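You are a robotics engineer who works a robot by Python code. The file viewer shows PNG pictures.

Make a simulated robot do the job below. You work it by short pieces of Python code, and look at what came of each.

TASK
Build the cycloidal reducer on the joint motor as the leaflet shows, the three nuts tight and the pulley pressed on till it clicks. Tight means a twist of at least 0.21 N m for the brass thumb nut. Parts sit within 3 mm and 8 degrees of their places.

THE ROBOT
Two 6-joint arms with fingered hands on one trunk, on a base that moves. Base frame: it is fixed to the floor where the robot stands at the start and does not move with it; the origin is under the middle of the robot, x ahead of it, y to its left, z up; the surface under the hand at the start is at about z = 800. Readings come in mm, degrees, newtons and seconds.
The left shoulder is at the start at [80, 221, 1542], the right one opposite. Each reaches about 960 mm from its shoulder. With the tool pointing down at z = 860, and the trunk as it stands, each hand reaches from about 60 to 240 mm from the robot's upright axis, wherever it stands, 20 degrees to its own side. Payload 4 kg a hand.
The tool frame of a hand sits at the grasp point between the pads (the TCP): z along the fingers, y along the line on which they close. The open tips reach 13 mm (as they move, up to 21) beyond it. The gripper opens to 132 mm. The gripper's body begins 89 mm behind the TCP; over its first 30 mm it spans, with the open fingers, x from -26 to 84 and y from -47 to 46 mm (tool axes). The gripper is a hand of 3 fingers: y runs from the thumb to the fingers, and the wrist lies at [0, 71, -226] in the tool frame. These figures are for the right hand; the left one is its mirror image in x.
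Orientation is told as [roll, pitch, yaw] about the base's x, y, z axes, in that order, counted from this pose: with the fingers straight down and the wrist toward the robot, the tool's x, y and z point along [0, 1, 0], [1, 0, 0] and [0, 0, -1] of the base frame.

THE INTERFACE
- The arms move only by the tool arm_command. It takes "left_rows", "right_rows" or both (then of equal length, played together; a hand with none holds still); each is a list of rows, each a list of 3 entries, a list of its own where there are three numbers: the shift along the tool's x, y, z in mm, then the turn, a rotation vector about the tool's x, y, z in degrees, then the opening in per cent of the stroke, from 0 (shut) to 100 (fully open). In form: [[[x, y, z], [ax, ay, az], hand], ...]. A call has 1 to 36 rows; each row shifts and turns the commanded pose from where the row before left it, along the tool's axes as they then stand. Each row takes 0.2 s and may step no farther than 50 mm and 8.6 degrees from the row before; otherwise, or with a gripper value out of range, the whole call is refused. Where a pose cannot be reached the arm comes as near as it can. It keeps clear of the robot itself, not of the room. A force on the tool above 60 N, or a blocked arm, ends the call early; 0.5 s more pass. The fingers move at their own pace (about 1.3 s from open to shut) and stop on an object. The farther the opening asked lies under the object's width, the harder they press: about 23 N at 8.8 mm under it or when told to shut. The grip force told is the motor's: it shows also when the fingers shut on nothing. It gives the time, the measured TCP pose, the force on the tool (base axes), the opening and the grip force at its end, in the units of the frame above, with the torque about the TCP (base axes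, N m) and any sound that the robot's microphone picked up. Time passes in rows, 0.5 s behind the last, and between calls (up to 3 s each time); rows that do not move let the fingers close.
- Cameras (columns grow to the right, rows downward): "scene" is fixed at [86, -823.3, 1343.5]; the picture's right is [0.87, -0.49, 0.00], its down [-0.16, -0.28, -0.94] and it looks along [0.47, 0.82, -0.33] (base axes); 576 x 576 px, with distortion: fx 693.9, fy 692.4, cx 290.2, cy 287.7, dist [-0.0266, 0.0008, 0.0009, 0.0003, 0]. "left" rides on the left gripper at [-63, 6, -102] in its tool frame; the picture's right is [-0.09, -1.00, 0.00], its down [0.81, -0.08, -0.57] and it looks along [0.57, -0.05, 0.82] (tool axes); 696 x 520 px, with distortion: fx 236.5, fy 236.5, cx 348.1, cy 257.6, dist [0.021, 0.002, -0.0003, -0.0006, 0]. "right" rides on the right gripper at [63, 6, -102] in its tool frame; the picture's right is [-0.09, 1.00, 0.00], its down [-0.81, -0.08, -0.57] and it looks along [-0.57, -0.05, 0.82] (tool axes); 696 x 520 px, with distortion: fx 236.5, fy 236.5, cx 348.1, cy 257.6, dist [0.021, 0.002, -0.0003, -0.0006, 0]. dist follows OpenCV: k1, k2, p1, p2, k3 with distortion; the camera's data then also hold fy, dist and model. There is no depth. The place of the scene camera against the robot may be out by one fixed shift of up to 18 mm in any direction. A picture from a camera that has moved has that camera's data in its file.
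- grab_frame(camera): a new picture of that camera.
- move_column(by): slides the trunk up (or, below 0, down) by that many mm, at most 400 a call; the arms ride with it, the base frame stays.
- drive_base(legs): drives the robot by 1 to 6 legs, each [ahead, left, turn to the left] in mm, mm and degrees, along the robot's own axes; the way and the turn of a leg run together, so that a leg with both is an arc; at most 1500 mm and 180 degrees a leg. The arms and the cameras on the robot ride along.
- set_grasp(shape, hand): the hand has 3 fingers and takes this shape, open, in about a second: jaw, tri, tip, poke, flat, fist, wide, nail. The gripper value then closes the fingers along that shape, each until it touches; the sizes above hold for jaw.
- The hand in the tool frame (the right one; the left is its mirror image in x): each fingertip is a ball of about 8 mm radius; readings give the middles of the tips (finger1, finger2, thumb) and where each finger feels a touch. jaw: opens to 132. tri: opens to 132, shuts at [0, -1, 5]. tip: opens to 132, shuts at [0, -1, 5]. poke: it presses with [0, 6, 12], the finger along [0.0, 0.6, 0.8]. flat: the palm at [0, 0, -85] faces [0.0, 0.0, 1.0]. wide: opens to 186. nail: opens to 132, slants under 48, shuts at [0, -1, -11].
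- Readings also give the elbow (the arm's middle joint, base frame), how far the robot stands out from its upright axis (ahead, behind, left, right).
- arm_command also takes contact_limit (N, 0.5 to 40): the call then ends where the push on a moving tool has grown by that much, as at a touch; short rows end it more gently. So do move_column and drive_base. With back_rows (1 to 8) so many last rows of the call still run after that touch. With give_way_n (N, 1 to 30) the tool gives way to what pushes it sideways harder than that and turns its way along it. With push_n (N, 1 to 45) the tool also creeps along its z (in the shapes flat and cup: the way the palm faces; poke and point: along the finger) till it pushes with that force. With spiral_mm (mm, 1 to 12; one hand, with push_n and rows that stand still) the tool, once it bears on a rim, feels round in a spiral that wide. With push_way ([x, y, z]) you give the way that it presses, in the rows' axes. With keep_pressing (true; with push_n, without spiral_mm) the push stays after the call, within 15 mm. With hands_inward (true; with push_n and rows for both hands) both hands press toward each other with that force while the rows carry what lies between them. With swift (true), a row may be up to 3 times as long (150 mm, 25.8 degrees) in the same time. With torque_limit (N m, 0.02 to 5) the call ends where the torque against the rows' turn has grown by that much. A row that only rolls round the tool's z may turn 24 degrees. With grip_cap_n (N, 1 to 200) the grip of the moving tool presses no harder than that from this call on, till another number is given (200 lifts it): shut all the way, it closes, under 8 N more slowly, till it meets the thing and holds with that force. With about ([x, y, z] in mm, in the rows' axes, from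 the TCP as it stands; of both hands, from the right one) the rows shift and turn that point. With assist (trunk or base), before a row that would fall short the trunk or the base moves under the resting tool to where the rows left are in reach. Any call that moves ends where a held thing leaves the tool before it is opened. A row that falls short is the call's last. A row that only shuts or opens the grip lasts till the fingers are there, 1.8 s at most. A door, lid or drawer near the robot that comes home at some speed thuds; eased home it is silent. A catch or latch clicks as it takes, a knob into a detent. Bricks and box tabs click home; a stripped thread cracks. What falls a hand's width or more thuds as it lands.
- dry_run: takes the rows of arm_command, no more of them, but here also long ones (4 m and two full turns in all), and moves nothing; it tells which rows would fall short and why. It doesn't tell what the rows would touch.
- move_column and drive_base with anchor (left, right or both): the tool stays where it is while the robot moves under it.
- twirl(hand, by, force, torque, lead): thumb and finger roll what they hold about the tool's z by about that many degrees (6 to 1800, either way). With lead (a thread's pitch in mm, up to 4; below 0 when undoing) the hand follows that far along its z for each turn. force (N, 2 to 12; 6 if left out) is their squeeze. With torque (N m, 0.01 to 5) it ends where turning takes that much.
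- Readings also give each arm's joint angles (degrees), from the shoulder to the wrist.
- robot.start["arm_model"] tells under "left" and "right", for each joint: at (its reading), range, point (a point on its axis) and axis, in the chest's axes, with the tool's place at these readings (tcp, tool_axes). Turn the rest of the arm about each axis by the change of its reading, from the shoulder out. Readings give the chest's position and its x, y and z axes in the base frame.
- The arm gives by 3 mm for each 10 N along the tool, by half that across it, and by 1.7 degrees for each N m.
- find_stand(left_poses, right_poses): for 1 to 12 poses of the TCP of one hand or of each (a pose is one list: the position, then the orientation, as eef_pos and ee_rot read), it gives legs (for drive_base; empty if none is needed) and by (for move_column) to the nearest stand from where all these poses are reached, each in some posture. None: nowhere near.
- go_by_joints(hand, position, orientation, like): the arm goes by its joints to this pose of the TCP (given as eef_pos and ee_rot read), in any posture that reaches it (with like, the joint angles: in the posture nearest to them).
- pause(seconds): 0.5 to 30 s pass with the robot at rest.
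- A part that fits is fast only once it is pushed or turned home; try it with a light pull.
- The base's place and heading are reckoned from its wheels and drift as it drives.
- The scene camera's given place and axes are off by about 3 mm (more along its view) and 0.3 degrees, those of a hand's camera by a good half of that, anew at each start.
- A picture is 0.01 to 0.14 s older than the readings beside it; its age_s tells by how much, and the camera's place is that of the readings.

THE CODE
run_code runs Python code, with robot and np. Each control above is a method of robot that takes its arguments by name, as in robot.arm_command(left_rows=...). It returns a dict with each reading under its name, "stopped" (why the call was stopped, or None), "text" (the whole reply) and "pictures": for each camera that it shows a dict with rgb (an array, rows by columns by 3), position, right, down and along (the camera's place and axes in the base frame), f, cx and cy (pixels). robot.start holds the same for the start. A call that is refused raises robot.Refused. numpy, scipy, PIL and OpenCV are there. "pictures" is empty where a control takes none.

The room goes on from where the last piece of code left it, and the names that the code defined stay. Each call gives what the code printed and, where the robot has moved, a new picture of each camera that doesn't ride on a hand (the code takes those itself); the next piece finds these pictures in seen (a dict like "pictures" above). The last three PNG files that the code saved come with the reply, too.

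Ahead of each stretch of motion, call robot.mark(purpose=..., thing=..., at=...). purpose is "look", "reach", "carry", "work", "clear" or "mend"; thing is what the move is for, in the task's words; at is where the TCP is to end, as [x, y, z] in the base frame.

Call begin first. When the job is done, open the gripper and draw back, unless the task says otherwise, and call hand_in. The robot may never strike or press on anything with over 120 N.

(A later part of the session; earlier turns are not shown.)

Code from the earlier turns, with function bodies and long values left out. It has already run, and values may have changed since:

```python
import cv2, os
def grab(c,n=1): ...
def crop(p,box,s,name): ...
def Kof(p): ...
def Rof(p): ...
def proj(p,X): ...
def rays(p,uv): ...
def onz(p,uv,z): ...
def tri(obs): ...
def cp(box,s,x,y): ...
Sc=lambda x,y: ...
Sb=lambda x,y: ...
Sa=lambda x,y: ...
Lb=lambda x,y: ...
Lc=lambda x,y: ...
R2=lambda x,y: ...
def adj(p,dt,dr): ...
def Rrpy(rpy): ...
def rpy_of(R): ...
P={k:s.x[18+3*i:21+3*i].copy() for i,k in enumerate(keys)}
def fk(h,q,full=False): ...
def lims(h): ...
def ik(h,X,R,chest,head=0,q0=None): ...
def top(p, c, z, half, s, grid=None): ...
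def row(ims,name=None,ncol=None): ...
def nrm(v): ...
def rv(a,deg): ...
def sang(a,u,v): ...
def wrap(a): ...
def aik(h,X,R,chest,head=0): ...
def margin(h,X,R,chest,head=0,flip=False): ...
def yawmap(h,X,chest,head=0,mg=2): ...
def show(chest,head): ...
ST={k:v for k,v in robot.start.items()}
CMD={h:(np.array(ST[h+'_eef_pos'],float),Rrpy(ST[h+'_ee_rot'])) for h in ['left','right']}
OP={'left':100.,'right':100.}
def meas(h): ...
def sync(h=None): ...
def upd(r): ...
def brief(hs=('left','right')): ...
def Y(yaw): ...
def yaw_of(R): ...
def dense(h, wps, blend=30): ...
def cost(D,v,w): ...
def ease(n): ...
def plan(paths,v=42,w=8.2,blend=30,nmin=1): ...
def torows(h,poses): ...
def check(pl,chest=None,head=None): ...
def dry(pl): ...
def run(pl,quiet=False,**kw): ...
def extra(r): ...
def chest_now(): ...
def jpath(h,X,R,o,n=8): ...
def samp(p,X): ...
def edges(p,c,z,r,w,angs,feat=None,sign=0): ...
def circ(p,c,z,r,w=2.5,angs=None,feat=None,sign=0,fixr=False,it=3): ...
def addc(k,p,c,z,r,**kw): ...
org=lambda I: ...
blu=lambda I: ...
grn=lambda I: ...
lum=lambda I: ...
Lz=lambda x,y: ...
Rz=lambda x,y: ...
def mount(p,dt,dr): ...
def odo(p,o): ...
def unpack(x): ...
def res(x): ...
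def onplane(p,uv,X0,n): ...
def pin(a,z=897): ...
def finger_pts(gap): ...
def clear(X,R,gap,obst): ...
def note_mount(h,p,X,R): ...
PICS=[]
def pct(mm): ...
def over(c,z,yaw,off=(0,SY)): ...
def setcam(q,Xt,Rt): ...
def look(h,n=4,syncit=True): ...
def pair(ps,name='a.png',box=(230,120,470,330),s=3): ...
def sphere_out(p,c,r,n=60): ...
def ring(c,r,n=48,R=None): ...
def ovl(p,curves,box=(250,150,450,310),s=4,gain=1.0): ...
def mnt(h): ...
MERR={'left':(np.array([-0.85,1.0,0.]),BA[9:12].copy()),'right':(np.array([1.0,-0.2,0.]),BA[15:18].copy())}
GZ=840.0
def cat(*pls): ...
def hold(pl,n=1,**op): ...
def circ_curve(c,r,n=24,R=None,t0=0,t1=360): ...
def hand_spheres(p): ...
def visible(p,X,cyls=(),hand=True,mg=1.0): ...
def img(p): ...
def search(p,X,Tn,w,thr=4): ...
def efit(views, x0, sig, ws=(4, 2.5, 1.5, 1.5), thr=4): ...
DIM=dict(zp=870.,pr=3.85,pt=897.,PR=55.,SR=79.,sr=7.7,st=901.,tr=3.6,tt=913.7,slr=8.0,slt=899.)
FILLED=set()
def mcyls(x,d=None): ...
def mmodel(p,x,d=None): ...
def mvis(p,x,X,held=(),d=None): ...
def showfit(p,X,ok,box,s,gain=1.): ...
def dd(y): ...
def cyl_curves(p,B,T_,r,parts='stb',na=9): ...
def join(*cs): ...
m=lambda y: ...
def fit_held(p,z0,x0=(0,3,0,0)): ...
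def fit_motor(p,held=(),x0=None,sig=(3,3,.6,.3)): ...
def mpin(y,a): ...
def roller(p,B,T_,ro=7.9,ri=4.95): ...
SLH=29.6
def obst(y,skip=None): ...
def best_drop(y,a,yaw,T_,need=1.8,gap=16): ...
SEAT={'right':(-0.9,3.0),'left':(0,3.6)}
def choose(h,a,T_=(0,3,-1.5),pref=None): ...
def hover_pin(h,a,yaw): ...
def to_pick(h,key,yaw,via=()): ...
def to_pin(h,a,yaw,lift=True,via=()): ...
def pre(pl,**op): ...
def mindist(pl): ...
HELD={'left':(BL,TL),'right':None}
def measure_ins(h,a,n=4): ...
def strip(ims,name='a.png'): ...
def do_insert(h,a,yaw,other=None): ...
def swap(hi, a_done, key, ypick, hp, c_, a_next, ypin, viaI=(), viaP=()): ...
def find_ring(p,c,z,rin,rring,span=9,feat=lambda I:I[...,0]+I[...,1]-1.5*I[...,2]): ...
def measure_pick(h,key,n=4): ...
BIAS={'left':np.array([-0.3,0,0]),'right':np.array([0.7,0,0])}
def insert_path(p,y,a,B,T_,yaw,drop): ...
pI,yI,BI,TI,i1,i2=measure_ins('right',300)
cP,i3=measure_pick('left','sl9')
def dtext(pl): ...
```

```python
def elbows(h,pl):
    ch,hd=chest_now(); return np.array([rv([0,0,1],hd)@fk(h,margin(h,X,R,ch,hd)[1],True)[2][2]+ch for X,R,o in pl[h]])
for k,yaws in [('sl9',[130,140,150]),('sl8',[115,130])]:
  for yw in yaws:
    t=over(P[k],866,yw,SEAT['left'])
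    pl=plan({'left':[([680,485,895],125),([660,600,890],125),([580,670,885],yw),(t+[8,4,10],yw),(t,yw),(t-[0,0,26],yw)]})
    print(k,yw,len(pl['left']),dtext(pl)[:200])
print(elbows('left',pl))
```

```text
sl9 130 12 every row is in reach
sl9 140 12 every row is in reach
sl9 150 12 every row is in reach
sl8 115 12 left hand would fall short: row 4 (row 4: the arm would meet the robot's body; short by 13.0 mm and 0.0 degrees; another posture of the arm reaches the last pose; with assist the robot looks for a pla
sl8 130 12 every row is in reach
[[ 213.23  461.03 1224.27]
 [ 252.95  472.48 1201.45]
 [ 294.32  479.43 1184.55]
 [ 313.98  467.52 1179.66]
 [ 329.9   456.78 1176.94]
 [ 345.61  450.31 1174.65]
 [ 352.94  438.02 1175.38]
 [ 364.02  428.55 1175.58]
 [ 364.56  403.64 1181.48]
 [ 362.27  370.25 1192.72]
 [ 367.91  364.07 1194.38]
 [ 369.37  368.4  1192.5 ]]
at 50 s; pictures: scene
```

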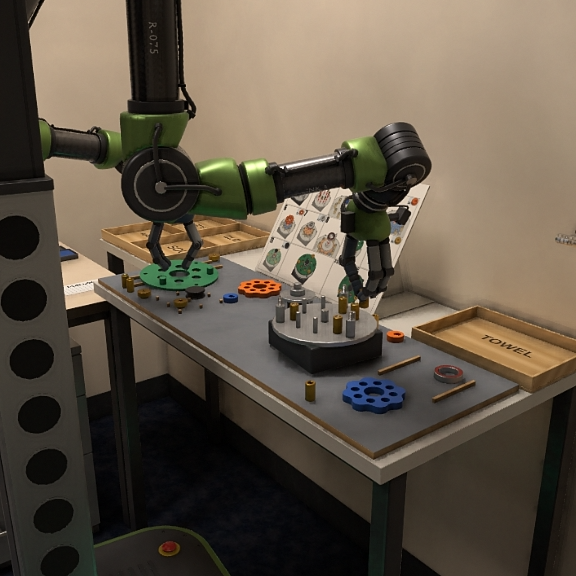

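```python
def go(pl,**kw):
    t=dtext({h:ps[:36] for h,ps in pl.items()})
    if not t.startswith('every row is in reach'): print('NOT RUN:',t); raise RuntimeError('dry run')
    r=run(pl,**kw); extra(r); return r
pR=look('right'); t=over(P['sl9'],866,145,SEAT['left']); tp=hover_pin('right',300,-80)
pl=plan({'left':[([690,488,895],125),([675,605,890],125),([585,675,885],145),(t+[8,4,10],145),(t,145)],'right':[(tp+[0,0,25],-80),(tp,-80)]},blend=40)
check(pl)
robot.mark(purpose='reach',thing='brass roller (the right hand carries its roller to the pin)',at=list(t))
r=go(pl)
pI,yI,BI,TI,i1,i2=measure_ins('right',300); cP,i3=measure_pick('left','sl9')
strip([i2,i1,i3])
```

```text
left 12 margins [27, 31, 36, 38, 33, 27, 26, 25, 25, 21, 18, 18] end q [ 77.44 -27.07 106.61  36.4  -96.06  65.88]
right 12 margins [3, 4, 4, 5, 5, 5, 6, 6, 8, 9, 9, 10] end q [   7.34   -6.11  101.04   39.42 -104.88   80.1 ]
left pos [515.5 649.  867. ] rot [0.1, 0.4, 145.0] d(cmd) [ 3.1  -1.97  1.  ] [-0.31 -0.27 -0.  ] F [-0.2, 0.1, 0.0] T [0.0, -0.01, 0.0] gap 22.2 grip 0.1
right pos [742.7  91.3 933.1] rot [0.0, 0.0, -80.2] d(cmd) [0.5  1.98 1.  ] [ 0.   0.  -0.2] F [-0.3, -1.0, -0.1] T [-0.01, 0.03, 0.01] gap 6.7 grip 8.0
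t 53.2 stopped None chest [340.2, 281.7, 1540.8]
  > left joints allow a turn about the tool's z of: [40.0, -70.0]
  > right joints allow a turn about the tool's z of: [90.0, -10.0]
right roller top [-1.13  2.21 -0.51] foot [-1.07  0.76 29.05] n 57 0.12 [0.25 0.06 0.38 0.19 0.14]
right motor [713.21 135.12   0.51   0.56] n 189 0.13 [0.03 0.05 0.1  0.04]
foot-pin [0.28 1.86 4.67]
left sl9 [508.88 654.42] [-0.56  1.38] 15 44 0.44
at 53 s; pictures: scene, a.png
```

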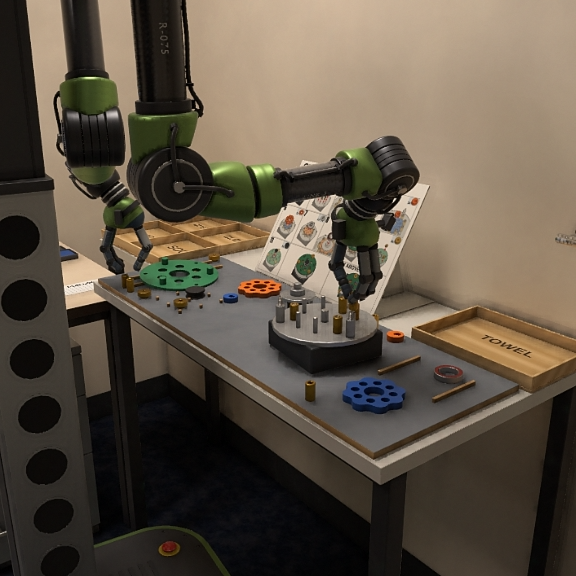

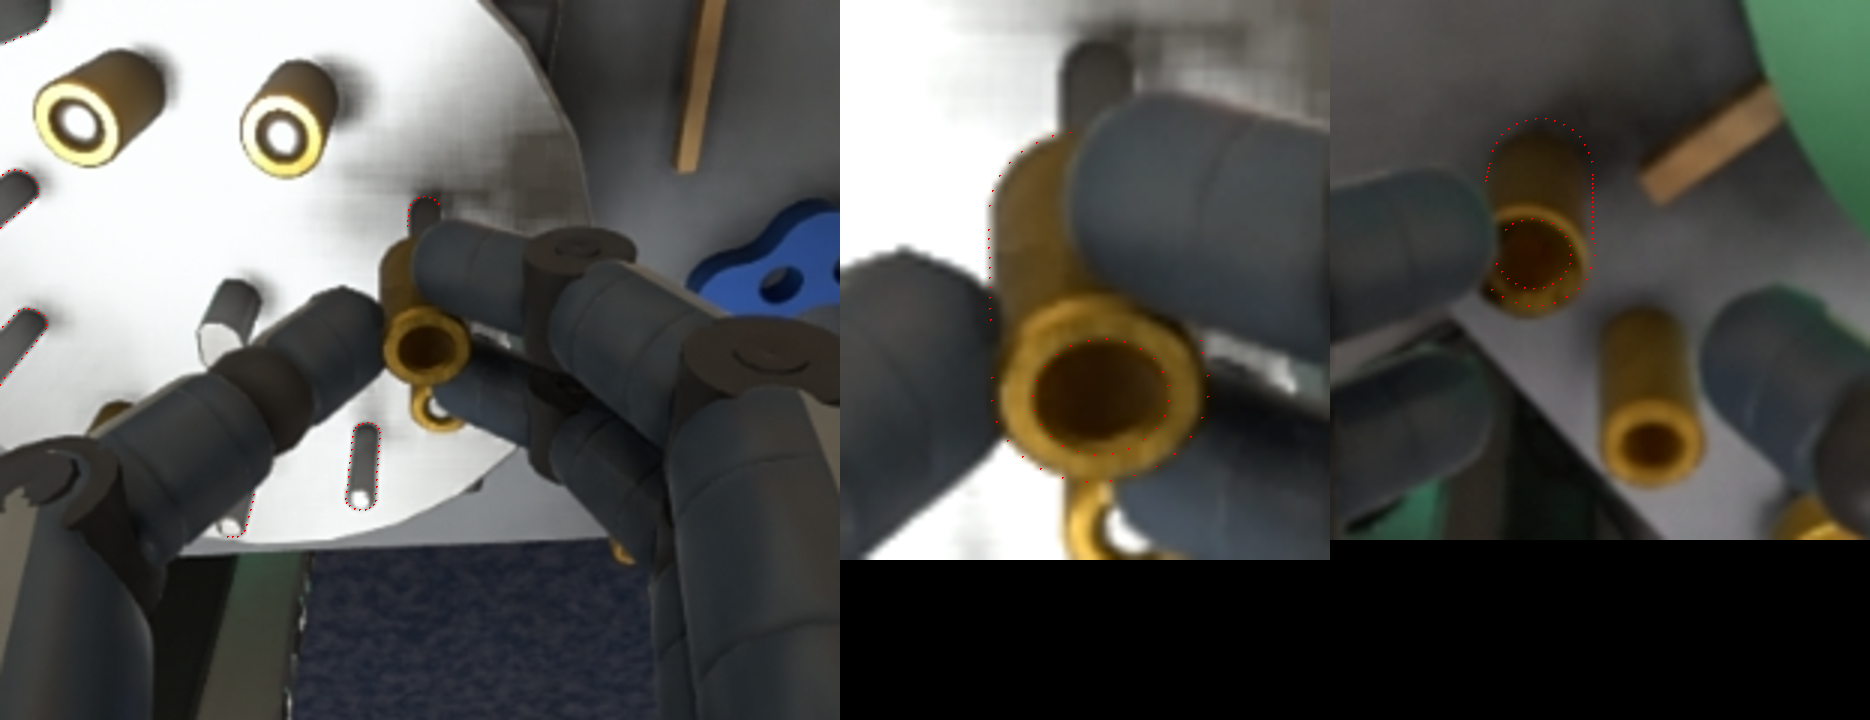

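```python
def fit_stand(p,c,ws=(3,2,1.5)):
    q=dict(p); f=p['f32']; yl=np.clip((f[...,0]-f[...,2]-8)/(f.sum(-1)/3+15),0,.5)*300; q['g']=np.dstack([yl,yl*0,yl*0]).astype(np.float32)
    m=lambda y:cyl_curves(p,[y[0],y[1],811.4],[y[0],y[1],840.3],7.9,'stb',15)
    y,inf=efit([(q,m,lambda y,X:visible(p,X,mg=0))],c[:2],[2,2],ws=ws); print('outline',y,inf['n'],inf['med'])
    return np.array([*y,841.]),showfit(p,m(y)[0],inf['D'][0][0],(290,160,410,280),4.5,1.6)
pL=[q for q in PICS if q['h']=='left'][-1]
c0=onz(pL,proj(pL,cP)[0]+[.45,2],841); print(c0); cP,im=fit_stand(pL,c0); im.save('b.png')
assert np.linalg.norm(cP-c0)<1
r=do_insert('right',300,-80,('left',cP,145))
pL=[q for q in PICS if q['h']=='left'][-1]; c2,im=fit_stand(pL,cP); print((c2-pL['X'])@pL['R']); im.save('c.png')
```

```text
[508.44 653.2  841.  ]
outline [506.81 653.14] 39 0.53
Traceback (most recent call last):
  File "code44", line 9, in <module>
    assert np.linalg.norm(cP-c0)<1
           ^^^^^^^^^^^^^^^^^^^^^^^
AssertionError
at 53 s; pictures: b.png
```

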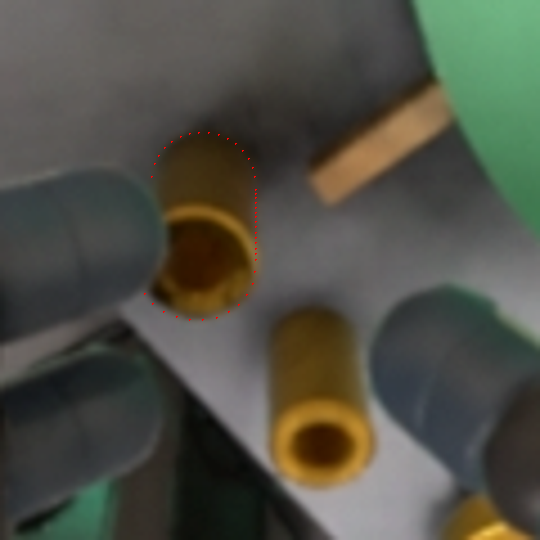

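```python
c8=circ(pL,find_ring(pL,P['sl8'],841,3.5,6.3)[0],841,4.8,sign=1); print(c8,c8[0]-P['sl8'],P['sl9']+c8[0]-P['sl8'])
cP=np.array([507.2,653.2,841])
r=do_insert('right',300,-80,('left',cP,145))
pL=[q for q in PICS if q['h']=='left'][-1]; c2,im=fit_stand(pL,cP); print((c2-pL['X'])@pL['R']); im.save('c.png')
```

```text
(array([507.97, 619.56, 841.  ]), 4.53, 0.11) [-3.53 -1.56 -0.01] [505.92 651.47 841.14]
right pos [740.   89.2 898.9] rot [0.0, -0.1, -79.8] d(cmd) [-1.26 -0.14 -0.57] [-0.1  -0.02  0.2 ] F [2.2, 2.1, 0.8] T [0.0, 0.03, 0.0] gap 7.0 grip 7.6
left pos [509.8 652.7 839. ] rot [0.1, -0.3, 145.0] d(cmd) [-0.35  1.56 -1.  ] [0.09 0.3  0.  ] F [-0.3, -1.0, 0.2] T [0.02, 0.01, 0.01] gap 19.4 grip 0.1
t 55.5 stopped None chest [340.4, 282.1, 1540.8]
drop 0.5 clear 5.7
pick in tool [ 0.    3.5  -0.99] (4.41, 0.19)
outline [506.1 653.9] 53 0.36
[ 0.84  3.61 -0.99]
at 56 s; pictures: scene, a.png, c.png
```

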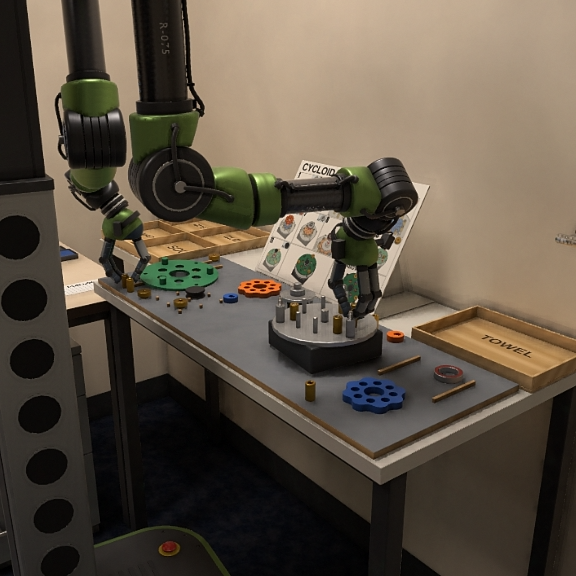

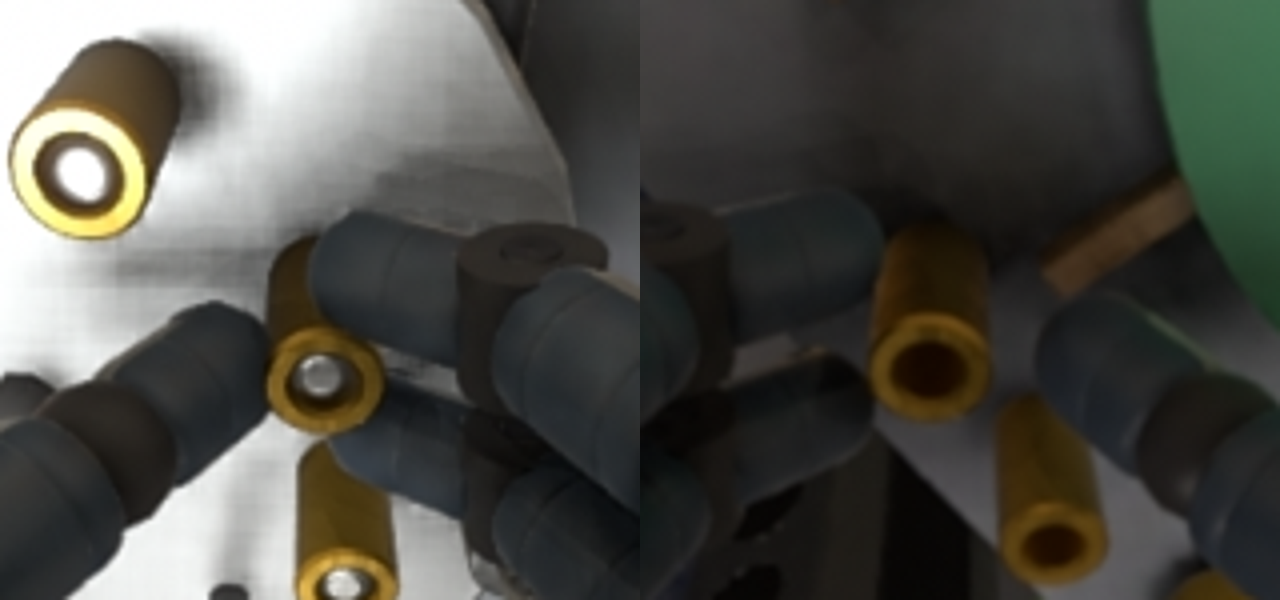

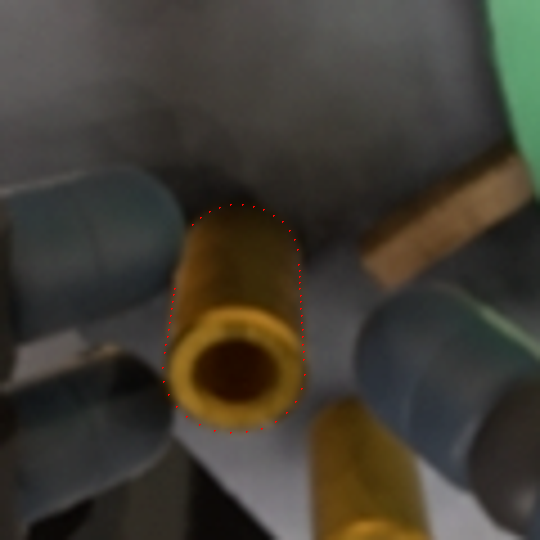

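```python
def swap_plan(hi,key,ypick,hp,c_,a_next,ypin,viaI=(),viaP=(),lift=50):
    p=look(hp,2); cc=circ(p,c_,841,4.9,sign=1)[0]; yw=yaw_of(p['R']); t=over(cc,min(max(p['X'][2],GZ-1),GZ+.5),yw,SEAT[hp]); print('correction',t-p['X'])
    first={hp:[(t,p['R'],OP[hp]),(t,p['R'],0.)],hi:[(*CMD[hi],pct(16)),(*CMD[hi],pct(16))]}
    keep=dict(CMD),dict(OP); CMD[hp]=(t,p['R']); OP[hp]=0.; OP[hi]=pct(16)
    try:
        paths={hp:[(t+[0,0,lift],None)]+to_pin(hp,a_next,ypin,lift=False,via=viaP)}
        paths[hi]=to_pick(hi,key,ypick,viaI) if isinstance(key,str) else key
        pl=plan(paths,blend=30)
    finally:
        CMD.update(keep[0]); OP.update(keep[1])
    pl=cat(first,pl); check(pl); print('hands apart',mindist(pl)); print(dtext(pl)[:300])
    HELD[hp]=(np.array([SEAT[hp][0],SEAT[hp][1]-1,t[2]-811.4]),np.array([*SEAT[hp],t[2]-841]))
    return pl
ARC=[([590,680,897],135),([690,610,905],120),([715,470,925],110)]
for yw in (-105,-115,-130):
    pl=swap_plan('right','sl1',yw,'left',cP,100,100,viaP=ARC,lift=52); print(elbows('right',pl)[-1])
```

```text
correction [ 0.11 -0.07  0.  ]
left 21 margins [21, 21, 18, 15, 16, 17, 19, 20, 22, 25, 28, 30, 35, 32, 30, 29, 30, 30, 32, 34, 35] end q [-41.99  -1.61  96.49  26.43 -64.18 136.72]
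right 21 margins [14, 14, 13, 11, 9, 8, 8, 9, 11, 12, 13, 14, 15, 16, 17, 17, 17, 17, 17, 16, 16] end q [ 39.64 -24.17 104.92  36.1  -98.08  65.34]
hands apart 227.82845125820518
every row is in reach
[ 324.74  136.44 1183.04]
correction [ 0.12 -0.07  0.  ]
left 21 margins [21, 21, 18, 15, 16, 17, 19, 20, 22, 25, 28, 30, 35, 32, 30, 29, 30, 30, 32, 34, 35] end q [-41.99  -1.61  96.49  26.43 -64.18 136.72]
right 21 margins [14, 14, 13, 10, 8, 8, 10, 11, 13, 14, 16, 17, 19, 20, 22, 23, 24, 23, 23, 22, 22] end q [ 40.79 -25.79 105.94  38.14 -92.31  71.94]
hands apart 227.6582779512212
right hand would fall short: row 17, 18, 19, 20, 21 (row 17: the arm would meet the robot's body; short by 12.0 mm and 2.0 degrees; no clear posture reaches the last pose from here; it does with the base 100.0 mm ahead and 0.0 to the left; it does with the tool turned by [14.0, -6.0, 0.0] degrees ab
[ 318.61  144.81 1186.52]
correction [ 0.07 -0.05  0.  ]
left 21 margins [21, 21, 18, 15, 16, 17, 19, 20, 22, 25, 28, 30, 35, 32, 30, 29, 30, 30, 32, 34, 35] end q [-41.99  -1.61  96.49  26.43 -64.18 136.72]
right 21 margins [14, 14, 12, 10, 8, 10, 12, 14, 16, 18, 21, 23, 25, 27, 29, 32, 33, 34, 33, 32, 32] end q [ 41.63 -28.34 107.44  40.22 -82.63  82.05]
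hands apart 226.65436639241537
right hand would fall short: row 15, 16, 17, 18, 19, 20 (row 15: the arm would meet the robot's body; short by 5.0 mm and 2.0 degrees; no clear posture reaches the last pose from here; it does with the base 100.0 mm ahead and 0.0 to the left; it does with the tool turned by [11.0, -10.0, 0.0] degree
[ 308.08  156.58 1192.58]
at 56 s; pictures: scene
```

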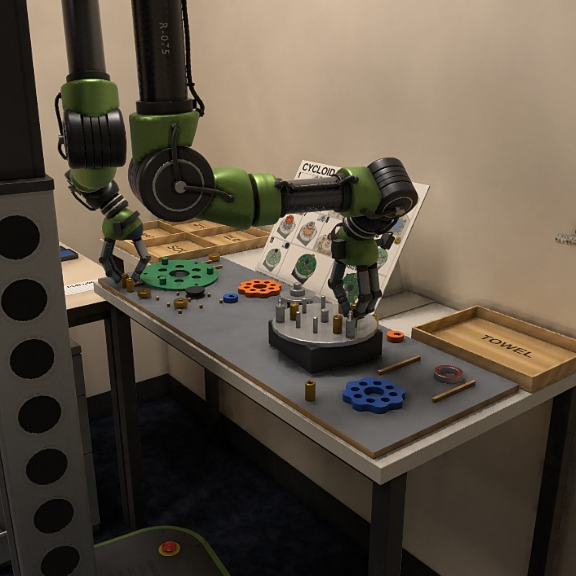

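```python
def swap_go(pl,hp):
    robot.mark(purpose='carry',thing='brass roller to its pin (the other hand lets go and reaches for the next part)',at=list(pl[hp][-1][0]))
    assert mindist(pl)>150
    return go(pl,grip_cap_n=8)
def measure_pick(h,key,n=4):
    p=look(h,n); c,sc=find_ring(p,P[key],841,3.5,6.3)
    if sc<50: print('dim ring',sc); return fit_stand(p,c)
    m=lambda y:roller(p,[y[0],y[1],811.4],[y[0],y[1],841],7.8,4.9)
    y,inf=efit([(p,m,lambda y,X:visible(p,X,mg=0))],c[:2],[1,1],ws=(2,1.5,1.5)); print(h,key,y,y-P[key][:2],round(sc),inf['n'],inf['med'])
    return np.array([*y,841.]),showfit(p,m(y)[0],inf['D'][0][0],(290,160,410,280),4.5,1.3)
FILLED.add(300)
pl=swap_plan('right','sl1',-95,'left',cP,100,100,viaP=ARC,lift=52)
r=swap_go(pl,'left')
pI,yI,BI,TI,i1,i2=measure_ins('left',100); cP,i3=measure_pick('right','sl1')
strip([i2,i1,i3])
```

```text
correction [ 0.13 -0.08  0.  ]
left 21 margins [21, 21, 18, 15, 16, 17, 19, 20, 22, 25, 28, 30, 35, 32, 30, 29, 30, 30, 32, 34, 35] end q [-41.99  -1.61  96.49  26.43 -64.18 136.72]
right 21 margins [14, 14, 13, 11, 9, 7, 8, 8, 9, 9, 10, 10, 11, 11, 11, 11, 11, 11, 11, 11, 11] end q [  38.11  -22.66  103.92   33.56 -103.31   58.66]
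hands apart 227.84688293302887
every row is in reach
left pos [703.2 183.4 930.5] rot [-0.1, -0.3, 99.9] d(cmd) [-1.05 -2.52 -1.6 ] [ 0.31 -0.05 -0.1 ] F [0.2, 0.0, 0.0] T [0.0, 0.02, -0.02] gap 4.5 grip 5.9
right pos [600.7  -5.7 866.7] rot [-0.3, -0.1, -95.1] d(cmd) [ 1.47 -0.53  0.7 ] [-0.07  0.31 -0.1 ] F [-0.2, 0.9, 0.7] T [-0.04, 0.02, -0.01] gap 23.0 grip 0.0
t 61.4 stopped None chest [339.9, 281.4, 1540.8]
  > left joints allow a turn about the tool's z of: [90.0, -20.0]
  > right joints allow a turn about the tool's z of: [0.0, -20.0]
left roller top [-1.11  3.78 -1.03] foot [ 0.59  2.51 28.5 ] n 49 0.2 [0.3  0.1  0.43 0.23 0.17]
left motor [713.42 133.43   0.17   0.62] n 212 0.23 [0.02 0.03 0.11 0.02]
foot-pin [-1.24 -1.17  3.76]
right sl1 [596.97  -9.24] [-1.09 -1.16] 194 84 0.23
at 61 s; pictures: scene, a.png
```

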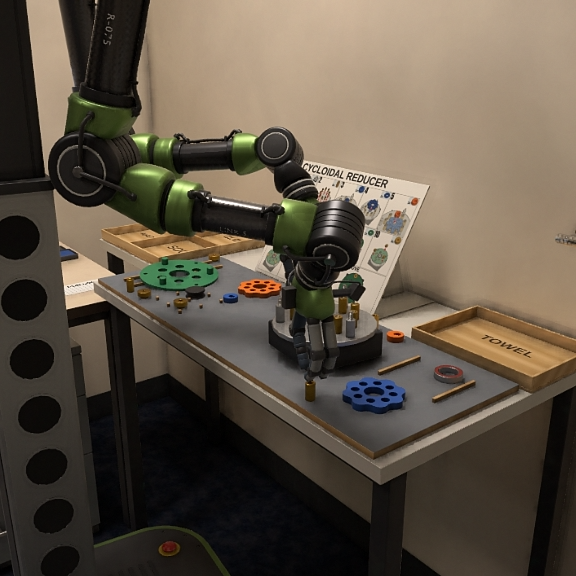

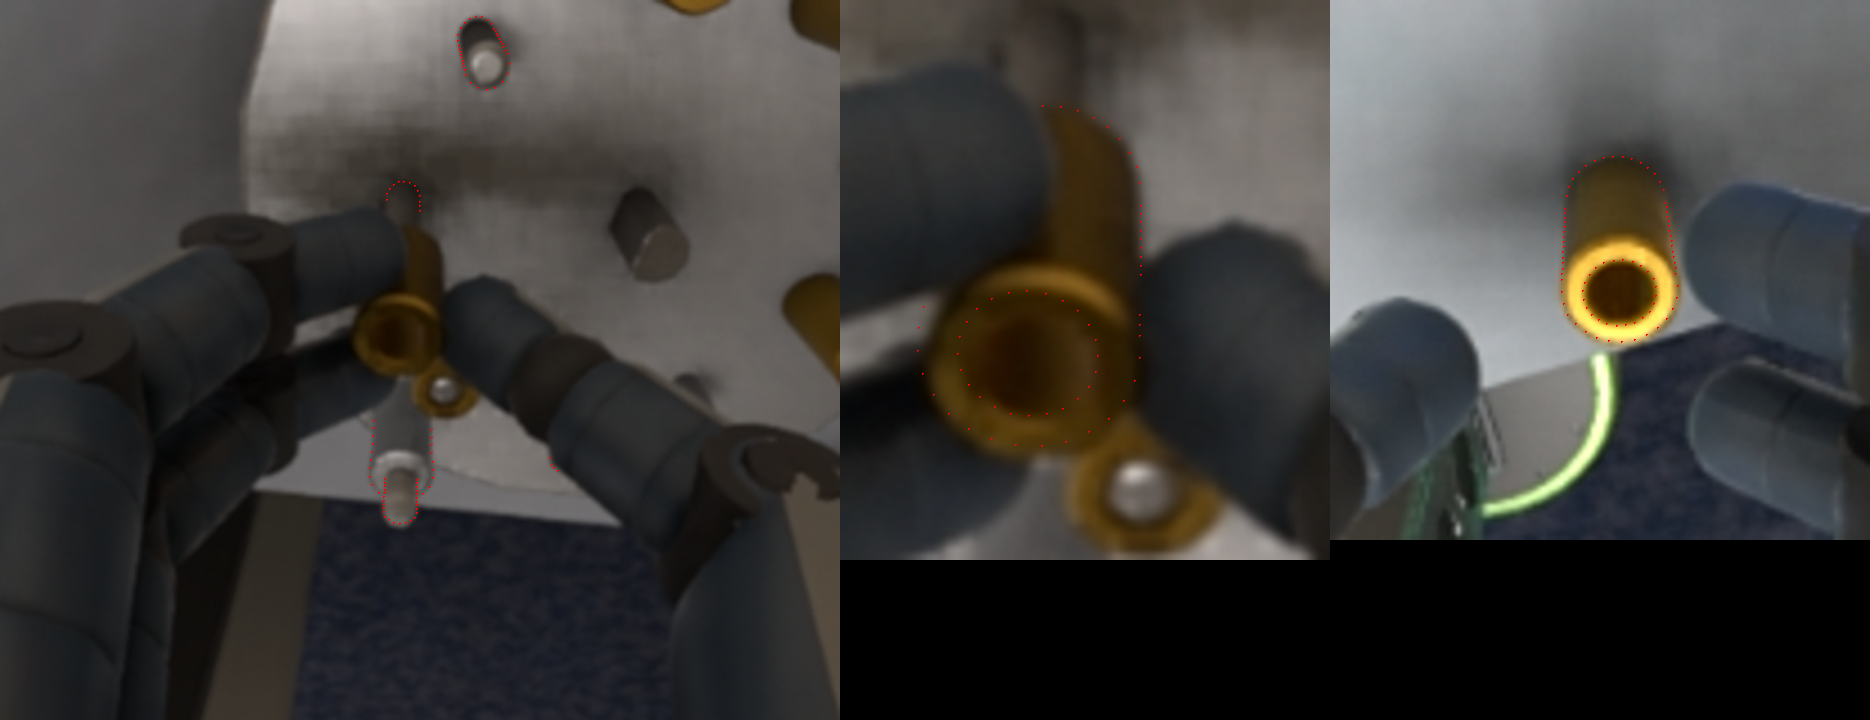

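```python
TI=np.array([0.2,3.5,-1.0]); BI=np.array([0.4,2.4,28.5])
r=do_insert('left',100,100,('right',cP,-95))
```

```text
left pos [703.4 185.8 900.3] rot [-0.1, 0.4, 99.9] d(cmd) [-0.41  1.28  1.73] [-0.38 -0.17 -0.1 ] F [-1.7, -1.8, 0.0] T [0.0, 0.05, -0.04] gap 6.4 grip 8.1
right pos [598.1  -6.  839. ] rot [-0.3, -0.1, -95.1] d(cmd) [-0.03  0.33 -1.  ] [-0.07  0.31 -0.1 ] F [0.7, -0.7, -0.2] T [0.03, -0.01, 0.04] gap 19.1 grip 0.0
t 64.0 stopped None chest [340.8, 281.2, 1540.9]
drop 0.5 clear 15.4
pick in tool [-0.63  2.12 -1.56] (4.93, 0.01)
at 64 s; pictures: scene, a.png
```

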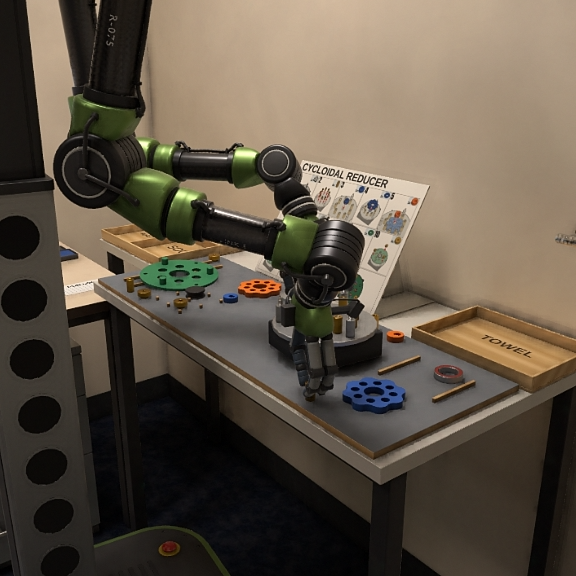

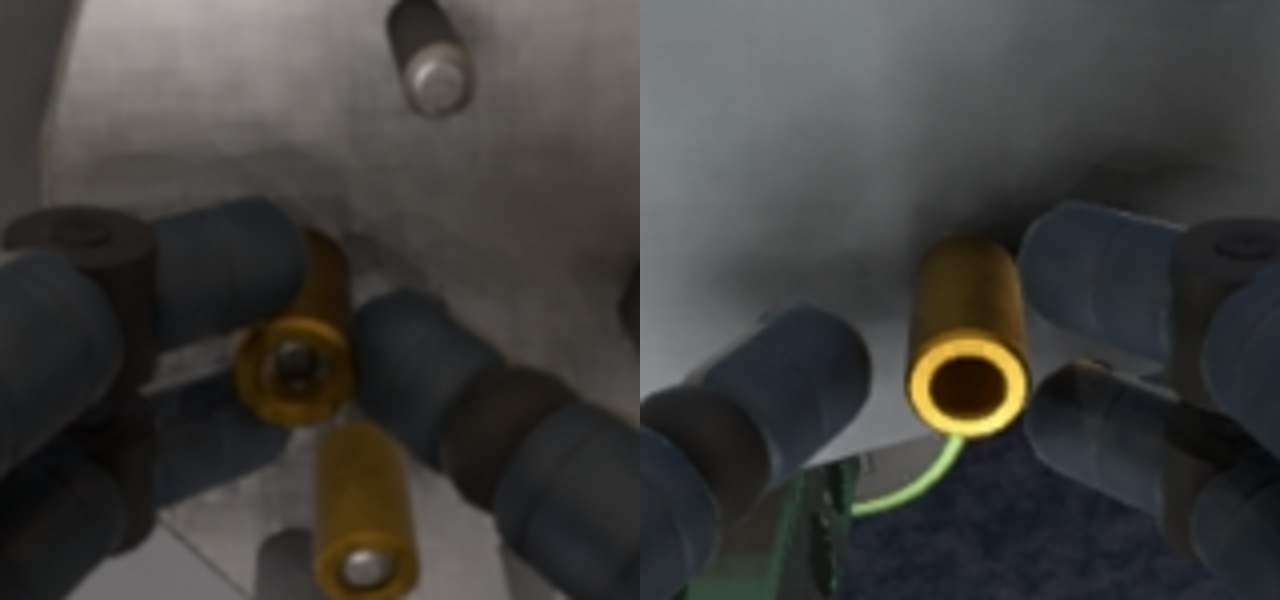

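```python
FILLED.add(100); P['sl8']=np.array([508.5,620.5,841])
t=over(P['sl8'],866,125,SEAT['left']); x=CMD['left'][0]
wl=[([x[0],x[1],945],None,pct(16)),([715,470,920],105,pct(24)),([690,600,895],112),([590,665,885],122),(t+[10,8,12],125),(t,125)]
pl=swap_plan('left',wl,None,'right',cP,180,-145,viaP=[([630,25,945],-105)],lift=45)
print(elbows('right',pl)[::2])
```

```text
correction [0.36 0.86 0.  ]
right 20 margins [15, 15, 13, 10, 9, 11, 12, 14, 17, 20, 22, 23, 22, 21, 21, 21, 22, 23, 22, 23] end q [-10.03 -29.69 119.4   19.36 -54.21 148.99]
left 20 margins [38, 38, 36, 37, 42, 40, 39, 38, 34, 30, 26, 23, 21, 18, 16, 13, 11, 10, 10, 11] end q [  72.28  -28.61  107.56   31.47 -103.81   53.32]
hands apart 227.01864916805897
right hand would fall short: row 6, 7, 8, 9, 10, 11, 12, 13, 14, 15, 16, 17, 18, 19 (row 6: the arm would meet the robot's body; short by 17.0 mm and 2.0 degrees; another posture of the arm reaches the last pose; with assist the robot looks for a place from which the rows are in reach)
[[ 335.92  123.41 1178.25]
 [ 332.94  125.71 1179.33]
 [ 322.13  128.96 1182.58]
 [ 310.69  121.58 1184.4 ]
 [ 298.12  125.41 1189.03]
 [ 284.66  134.08 1195.56]
 [ 270.57  139.7  1202.51]
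 [ 247.79  102.6  1206.35]
 [ 251.26   54.55 1201.97]
 [ 265.9    32.63 1196.3 ]]
at 64 s; pictures: scene
```

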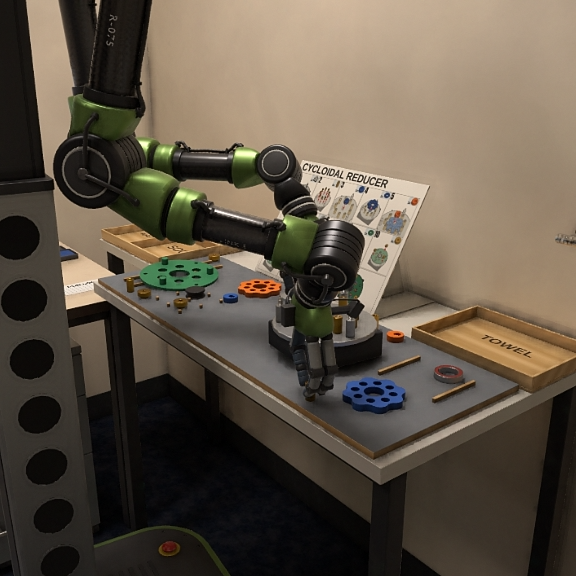

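```python
def swap_plan2(hi,wi,hp,c_,wp_,lift=45,blend=30):
    p=look(hp,2); cc=circ(p,c_,841,4.9,sign=1)[0]; yw=yaw_of(p['R']); t=over(cc,min(max(p['X'][2],GZ-1),GZ+.5),yw,SEAT[hp]); print('correction',t-p['X'])
    first={hp:[(t,p['R'],OP[hp]),(t,p['R'],0.)],hi:[(*CMD[hi],pct(16)),(*CMD[hi],pct(16))]}
    keep=dict(CMD),dict(OP); CMD[hp]=(t,p['R']); OP[hp]=0.; OP[hi]=pct(16)
    try: pl=plan({hp:[(t+[0,0,lift],None)]+wp_,hi:wi},blend=blend)
    finally: CMD.update(keep[0]); OP.update(keep[1])
    pl=cat(first,pl); check(pl); print('hands apart',mindist(pl)); print(dtext(pl)[:300])
    HELD[hp]=(np.array([SEAT[hp][0],SEAT[hp][1]-1,t[2]-811.4]),np.array([*SEAT[hp],t[2]-841]))
    return pl
tp=hover_pin('right',180,-145)
pl=swap_plan2('left',wl,'right',cP,[([660,15,950],-95),([675,95,958],-110),(tp+[0,0,24],-145),(tp,-145)],lift=25)
print(elbows('right',pl)[::2]); print(np.array([p[0] for p in pl['right']]))
```

```text
correction [0.35 0.85 0.  ]
right 20 margins [15, 15, 13, 11, 9, 8, 7, 9, 14, 21, 27, 26, 26, 25, 24, 24, 23, 23, 22, 23] end q [-10.03 -29.69 119.4   19.36 -54.21 148.99]
left 20 margins [38, 38, 36, 37, 42, 40, 39, 38, 34, 30, 26, 23, 21, 18, 16, 13, 11, 10, 10, 11] end q [  72.28  -28.61  107.56   31.47 -103.81   53.32]
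hands apart 227.0277008156149
every row is in reach
[[ 335.92  123.41 1178.25]
 [ 332.72  125.87 1179.41]
 [ 330.41  116.82 1178.41]
 [ 338.17  101.7  1174.63]
 [ 327.15   91.11 1176.07]
 [ 306.63   75.02 1180.63]
 [ 291.91   68.78 1185.2 ]
 [ 278.14   58.41 1190.18]
 [ 268.2    43.82 1194.61]
 [ 265.85   32.62 1196.32]]
[[597.82  -6.02 839.44]
 [597.82  -6.02 839.44]
 [597.83  -6.01 852.96]
 [605.89  -3.29 875.54]
 [620.06   1.5  895.04]
 [634.24   6.29 914.55]
 [648.36  11.9  933.84]
 [660.    26.24 948.1 ]
 [666.25  48.33 953.33]
 [670.76  72.38 955.74]
 [672.26  95.25 957.26]
 [671.6  100.75 957.35]
 [670.52 106.21 957.32]
 [669.04 111.65 957.18]
 [667.2  117.07 956.94]
 [665.28 122.47 956.68]
 [663.55 127.38 955.91]
 [662.27 131.01 953.84]
 [661.06 134.43 940.71]
 [661.06 134.43 932.1 ]]
at 64 s; pictures: scene
```

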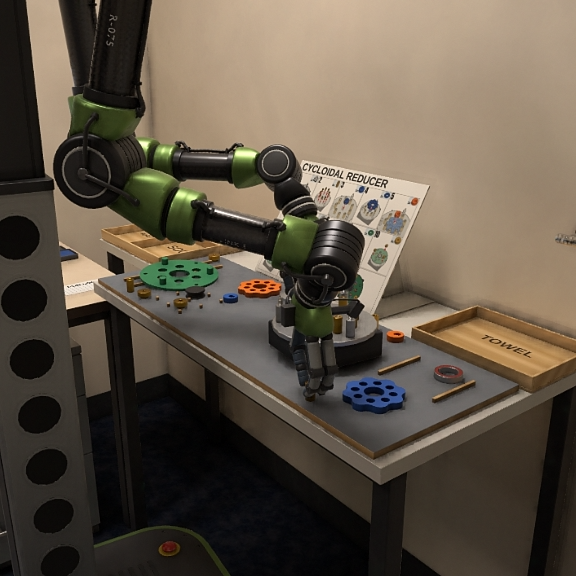

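```python
r=swap_go(pl,'right')
pI,yI,BI,TI,i1,i2=measure_ins('right',180); cP,i3=measure_pick('left','sl8')
strip([i2,i1,i3])
```

```text
right pos [660.9 135.1 933.9] rot [0.0, 0.4, -145.1] d(cmd) [-0.16  0.67  1.8 ] [ 0.23 -0.33 -0.1 ] F [0.0, 0.4, -0.4] T [0.01, -0.01, -0.01] gap 7.4 grip 8.0
left pos [510.3 617.7 868.2] rot [-0.1, -0.1, 125.2] d(cmd) [-0.26  0.15  2.2 ] [ 0.14 -0.02  0.2 ] F [0.0, 0.3, -0.5] T [-0.02, 0.02, 0.02] gap 22.8 grip 0.0
t 70.4 stopped None chest [339.7, 283.0, 1539.8]
  > left joints allow a turn about the tool's z of: [30.0, -80.0]
  > right joints allow a turn about the tool's z of: [10.0, -90.0]
right roller top [-1.74  3.62 -1.48] foot [-1.04  2.01 28.07] n 54 0.18 [0.25 0.06 0.37 0.23 0.15]
right motor [714.9  134.05   0.06   0.6 ] n 183 0.13 [0.03 0.03 0.1  0.02]
foot-pin [-2.37  1.78  6.78]
left sl8 [507.61 619.81] [-0.89 -0.69] 77 78 0.35
at 70 s; pictures: scene, a.png
```

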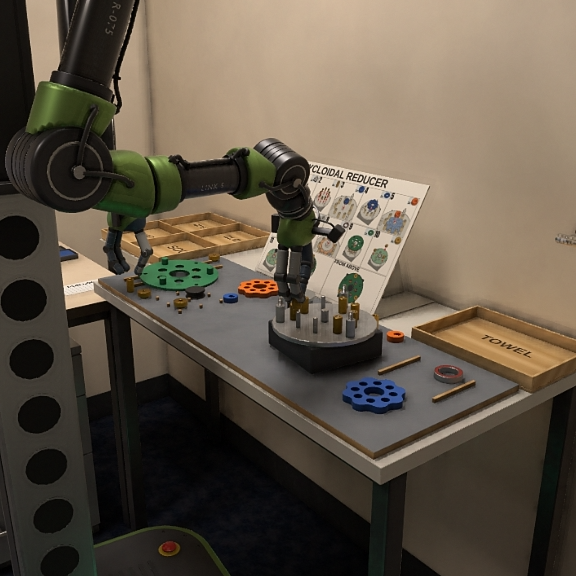

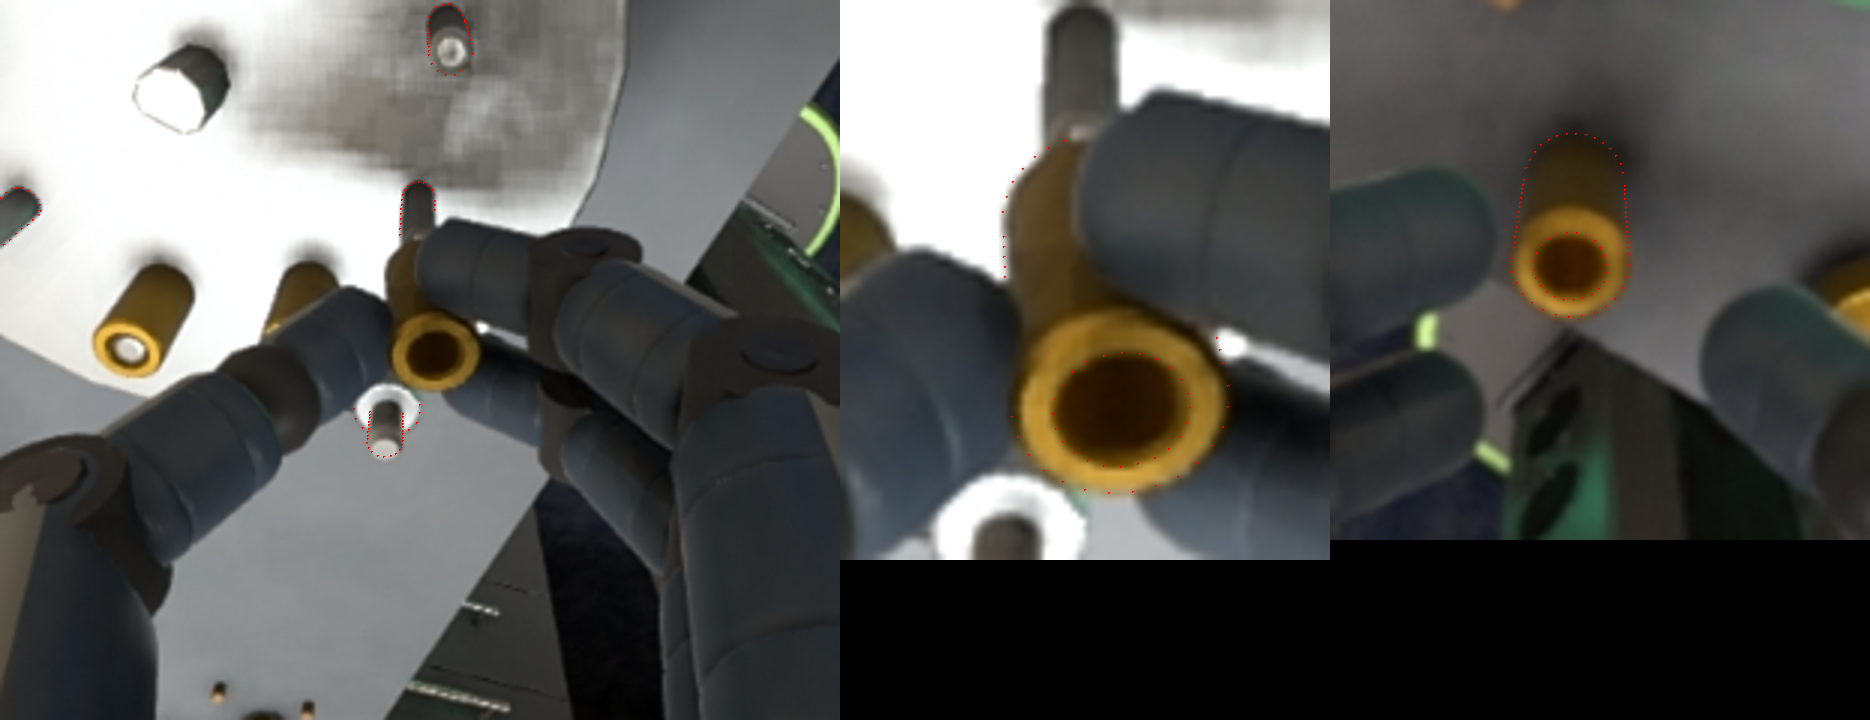

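```python
BIAS['right']=np.array([0.4,0,0])
pShaft=pI; yShaft=yI.copy()
r=do_insert('right',180,-145,('left',cP,125))
```

```text
right pos [662.3 135.1 898.6] rot [0.0, 0.3, -145.1] d(cmd) [-0.53  0.82  0.57] [ 0.17 -0.25 -0.1 ] F [-0.8, -0.2, -0.2] T [-0.04, 0.01, 0.01] gap 7.3 grip 8.3
left pos [508.1 616.7 839.5] rot [-0.1, -0.1, 125.2] d(cmd) [-1.57 -0.16 -0.5 ] [ 0.14 -0.02  0.2 ] F [0.5, 0.2, 0.3] T [-0.03, 0.0, 0.01] gap 19.8 grip 0.1
t 72.7 stopped None chest [339.5, 283.1, 1539.8]
drop 0.5 clear 7.9
pick in tool [-0.74  3.13 -1.51] (4.83, 0.0)
at 73 s; pictures: scene, a.png
```

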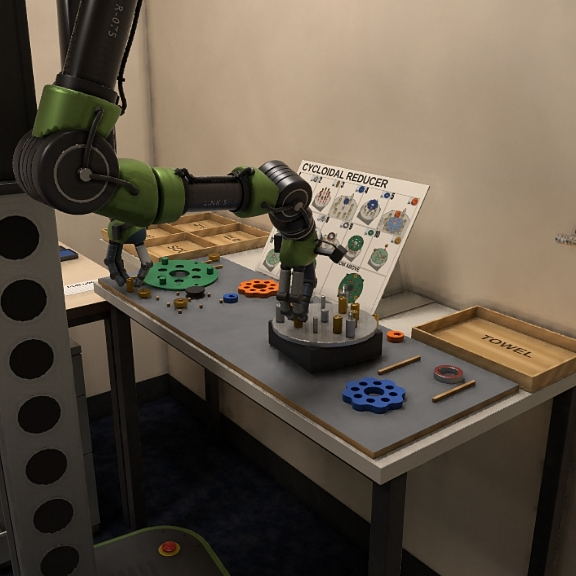

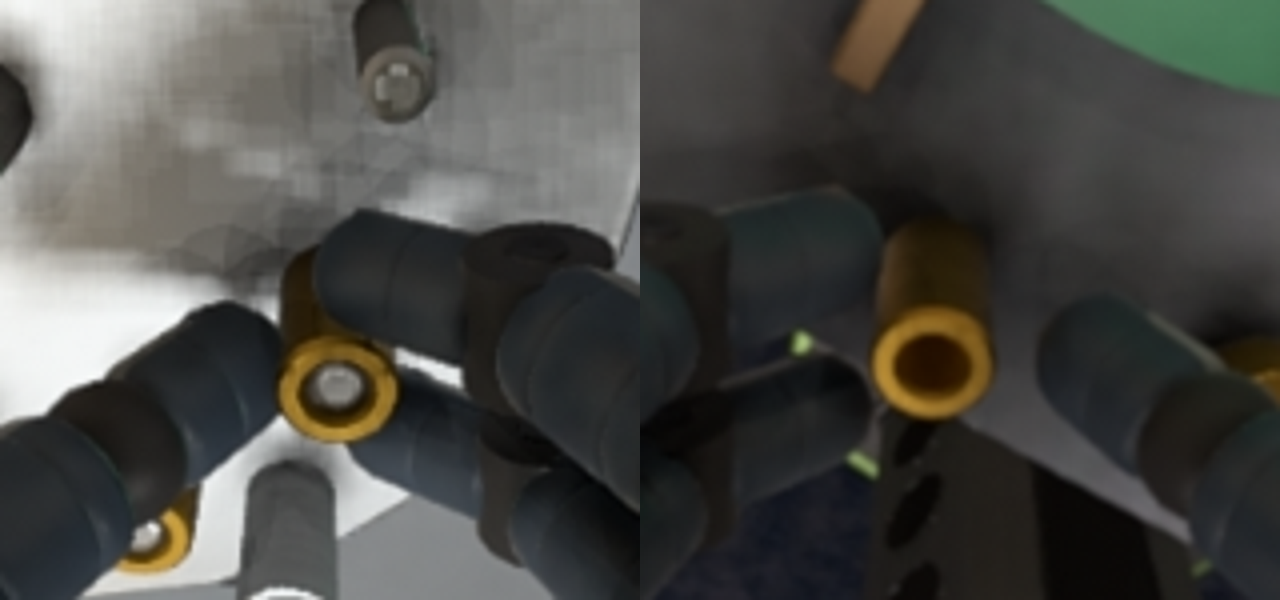

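```python
FILLED.add(180); x=CMD['right'][0]; t=over(P['sl5'],866,-105,SEAT['right'])
wr=[([x[0],x[1],950],None,pct(16)),([825,160,945],-110,pct(24)),(t+[0,0,35],-105),(t,-105)]
pl=swap_plan2('right',wr,'left',cP,[([590,665,895],122),([690,600,905],112),([715,470,925],105),([715,385,950],95)],lift=45)
r=swap_go(pl,'left')
cL=cP; cP,i3=measure_pick('right','sl5'); pR=PICS[-1]; strip([i3,crop(pR,(0,0,696,520),1.5,'b.png')]); os.remove('b.png')
```

```text
correction [0.87 0.04 0.  ]
left 15 margins [15, 15, 12, 9, 10, 11, 14, 16, 18, 21, 24, 27, 27, 27, 27] end q [ -9.55 -12.63 110.35  38.66 -87.06 106.03]
right 15 margins [26, 26, 25, 23, 26, 29, 33, 37, 40, 37, 35, 37, 39, 42, 44] end q [ -5.6    7.64  74.63  39.46 -70.92 101.4 ]
hands apart 266.40472281173095
every row is in reach
left pos [714.2 385.5 950.1] rot [0.1, 0.1, 94.8] d(cmd) [-0.8  0.5  0.1] [-0.11  0.09 -0.2 ] F [0.4, 0.0, -1.2] T [0.01, 0.02, 0.01] gap 5.8 grip 5.7
right pos [854.8 171.9 865.2] rot [-0.3, -0.4, -105.1] d(cmd) [ 1.28 -1.61 -0.8 ] [-0.31  0.39 -0.1 ] F [0.2, 1.0, -0.8] T [-0.01, 0.03, -0.02] gap 23.9 grip 0.0
t 77.9 stopped None chest [341.1, 281.9, 1540.0]
  > left joints allow a turn about the tool's z of: [40.0, -50.0]
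  > right joints allow a turn about the tool's z of: [50.0, -290.0]
right sl5 [851.32 170.54] [-0.56 -0.3 ] 212 84 0.13
at 78 s; pictures: scene, a.png
```

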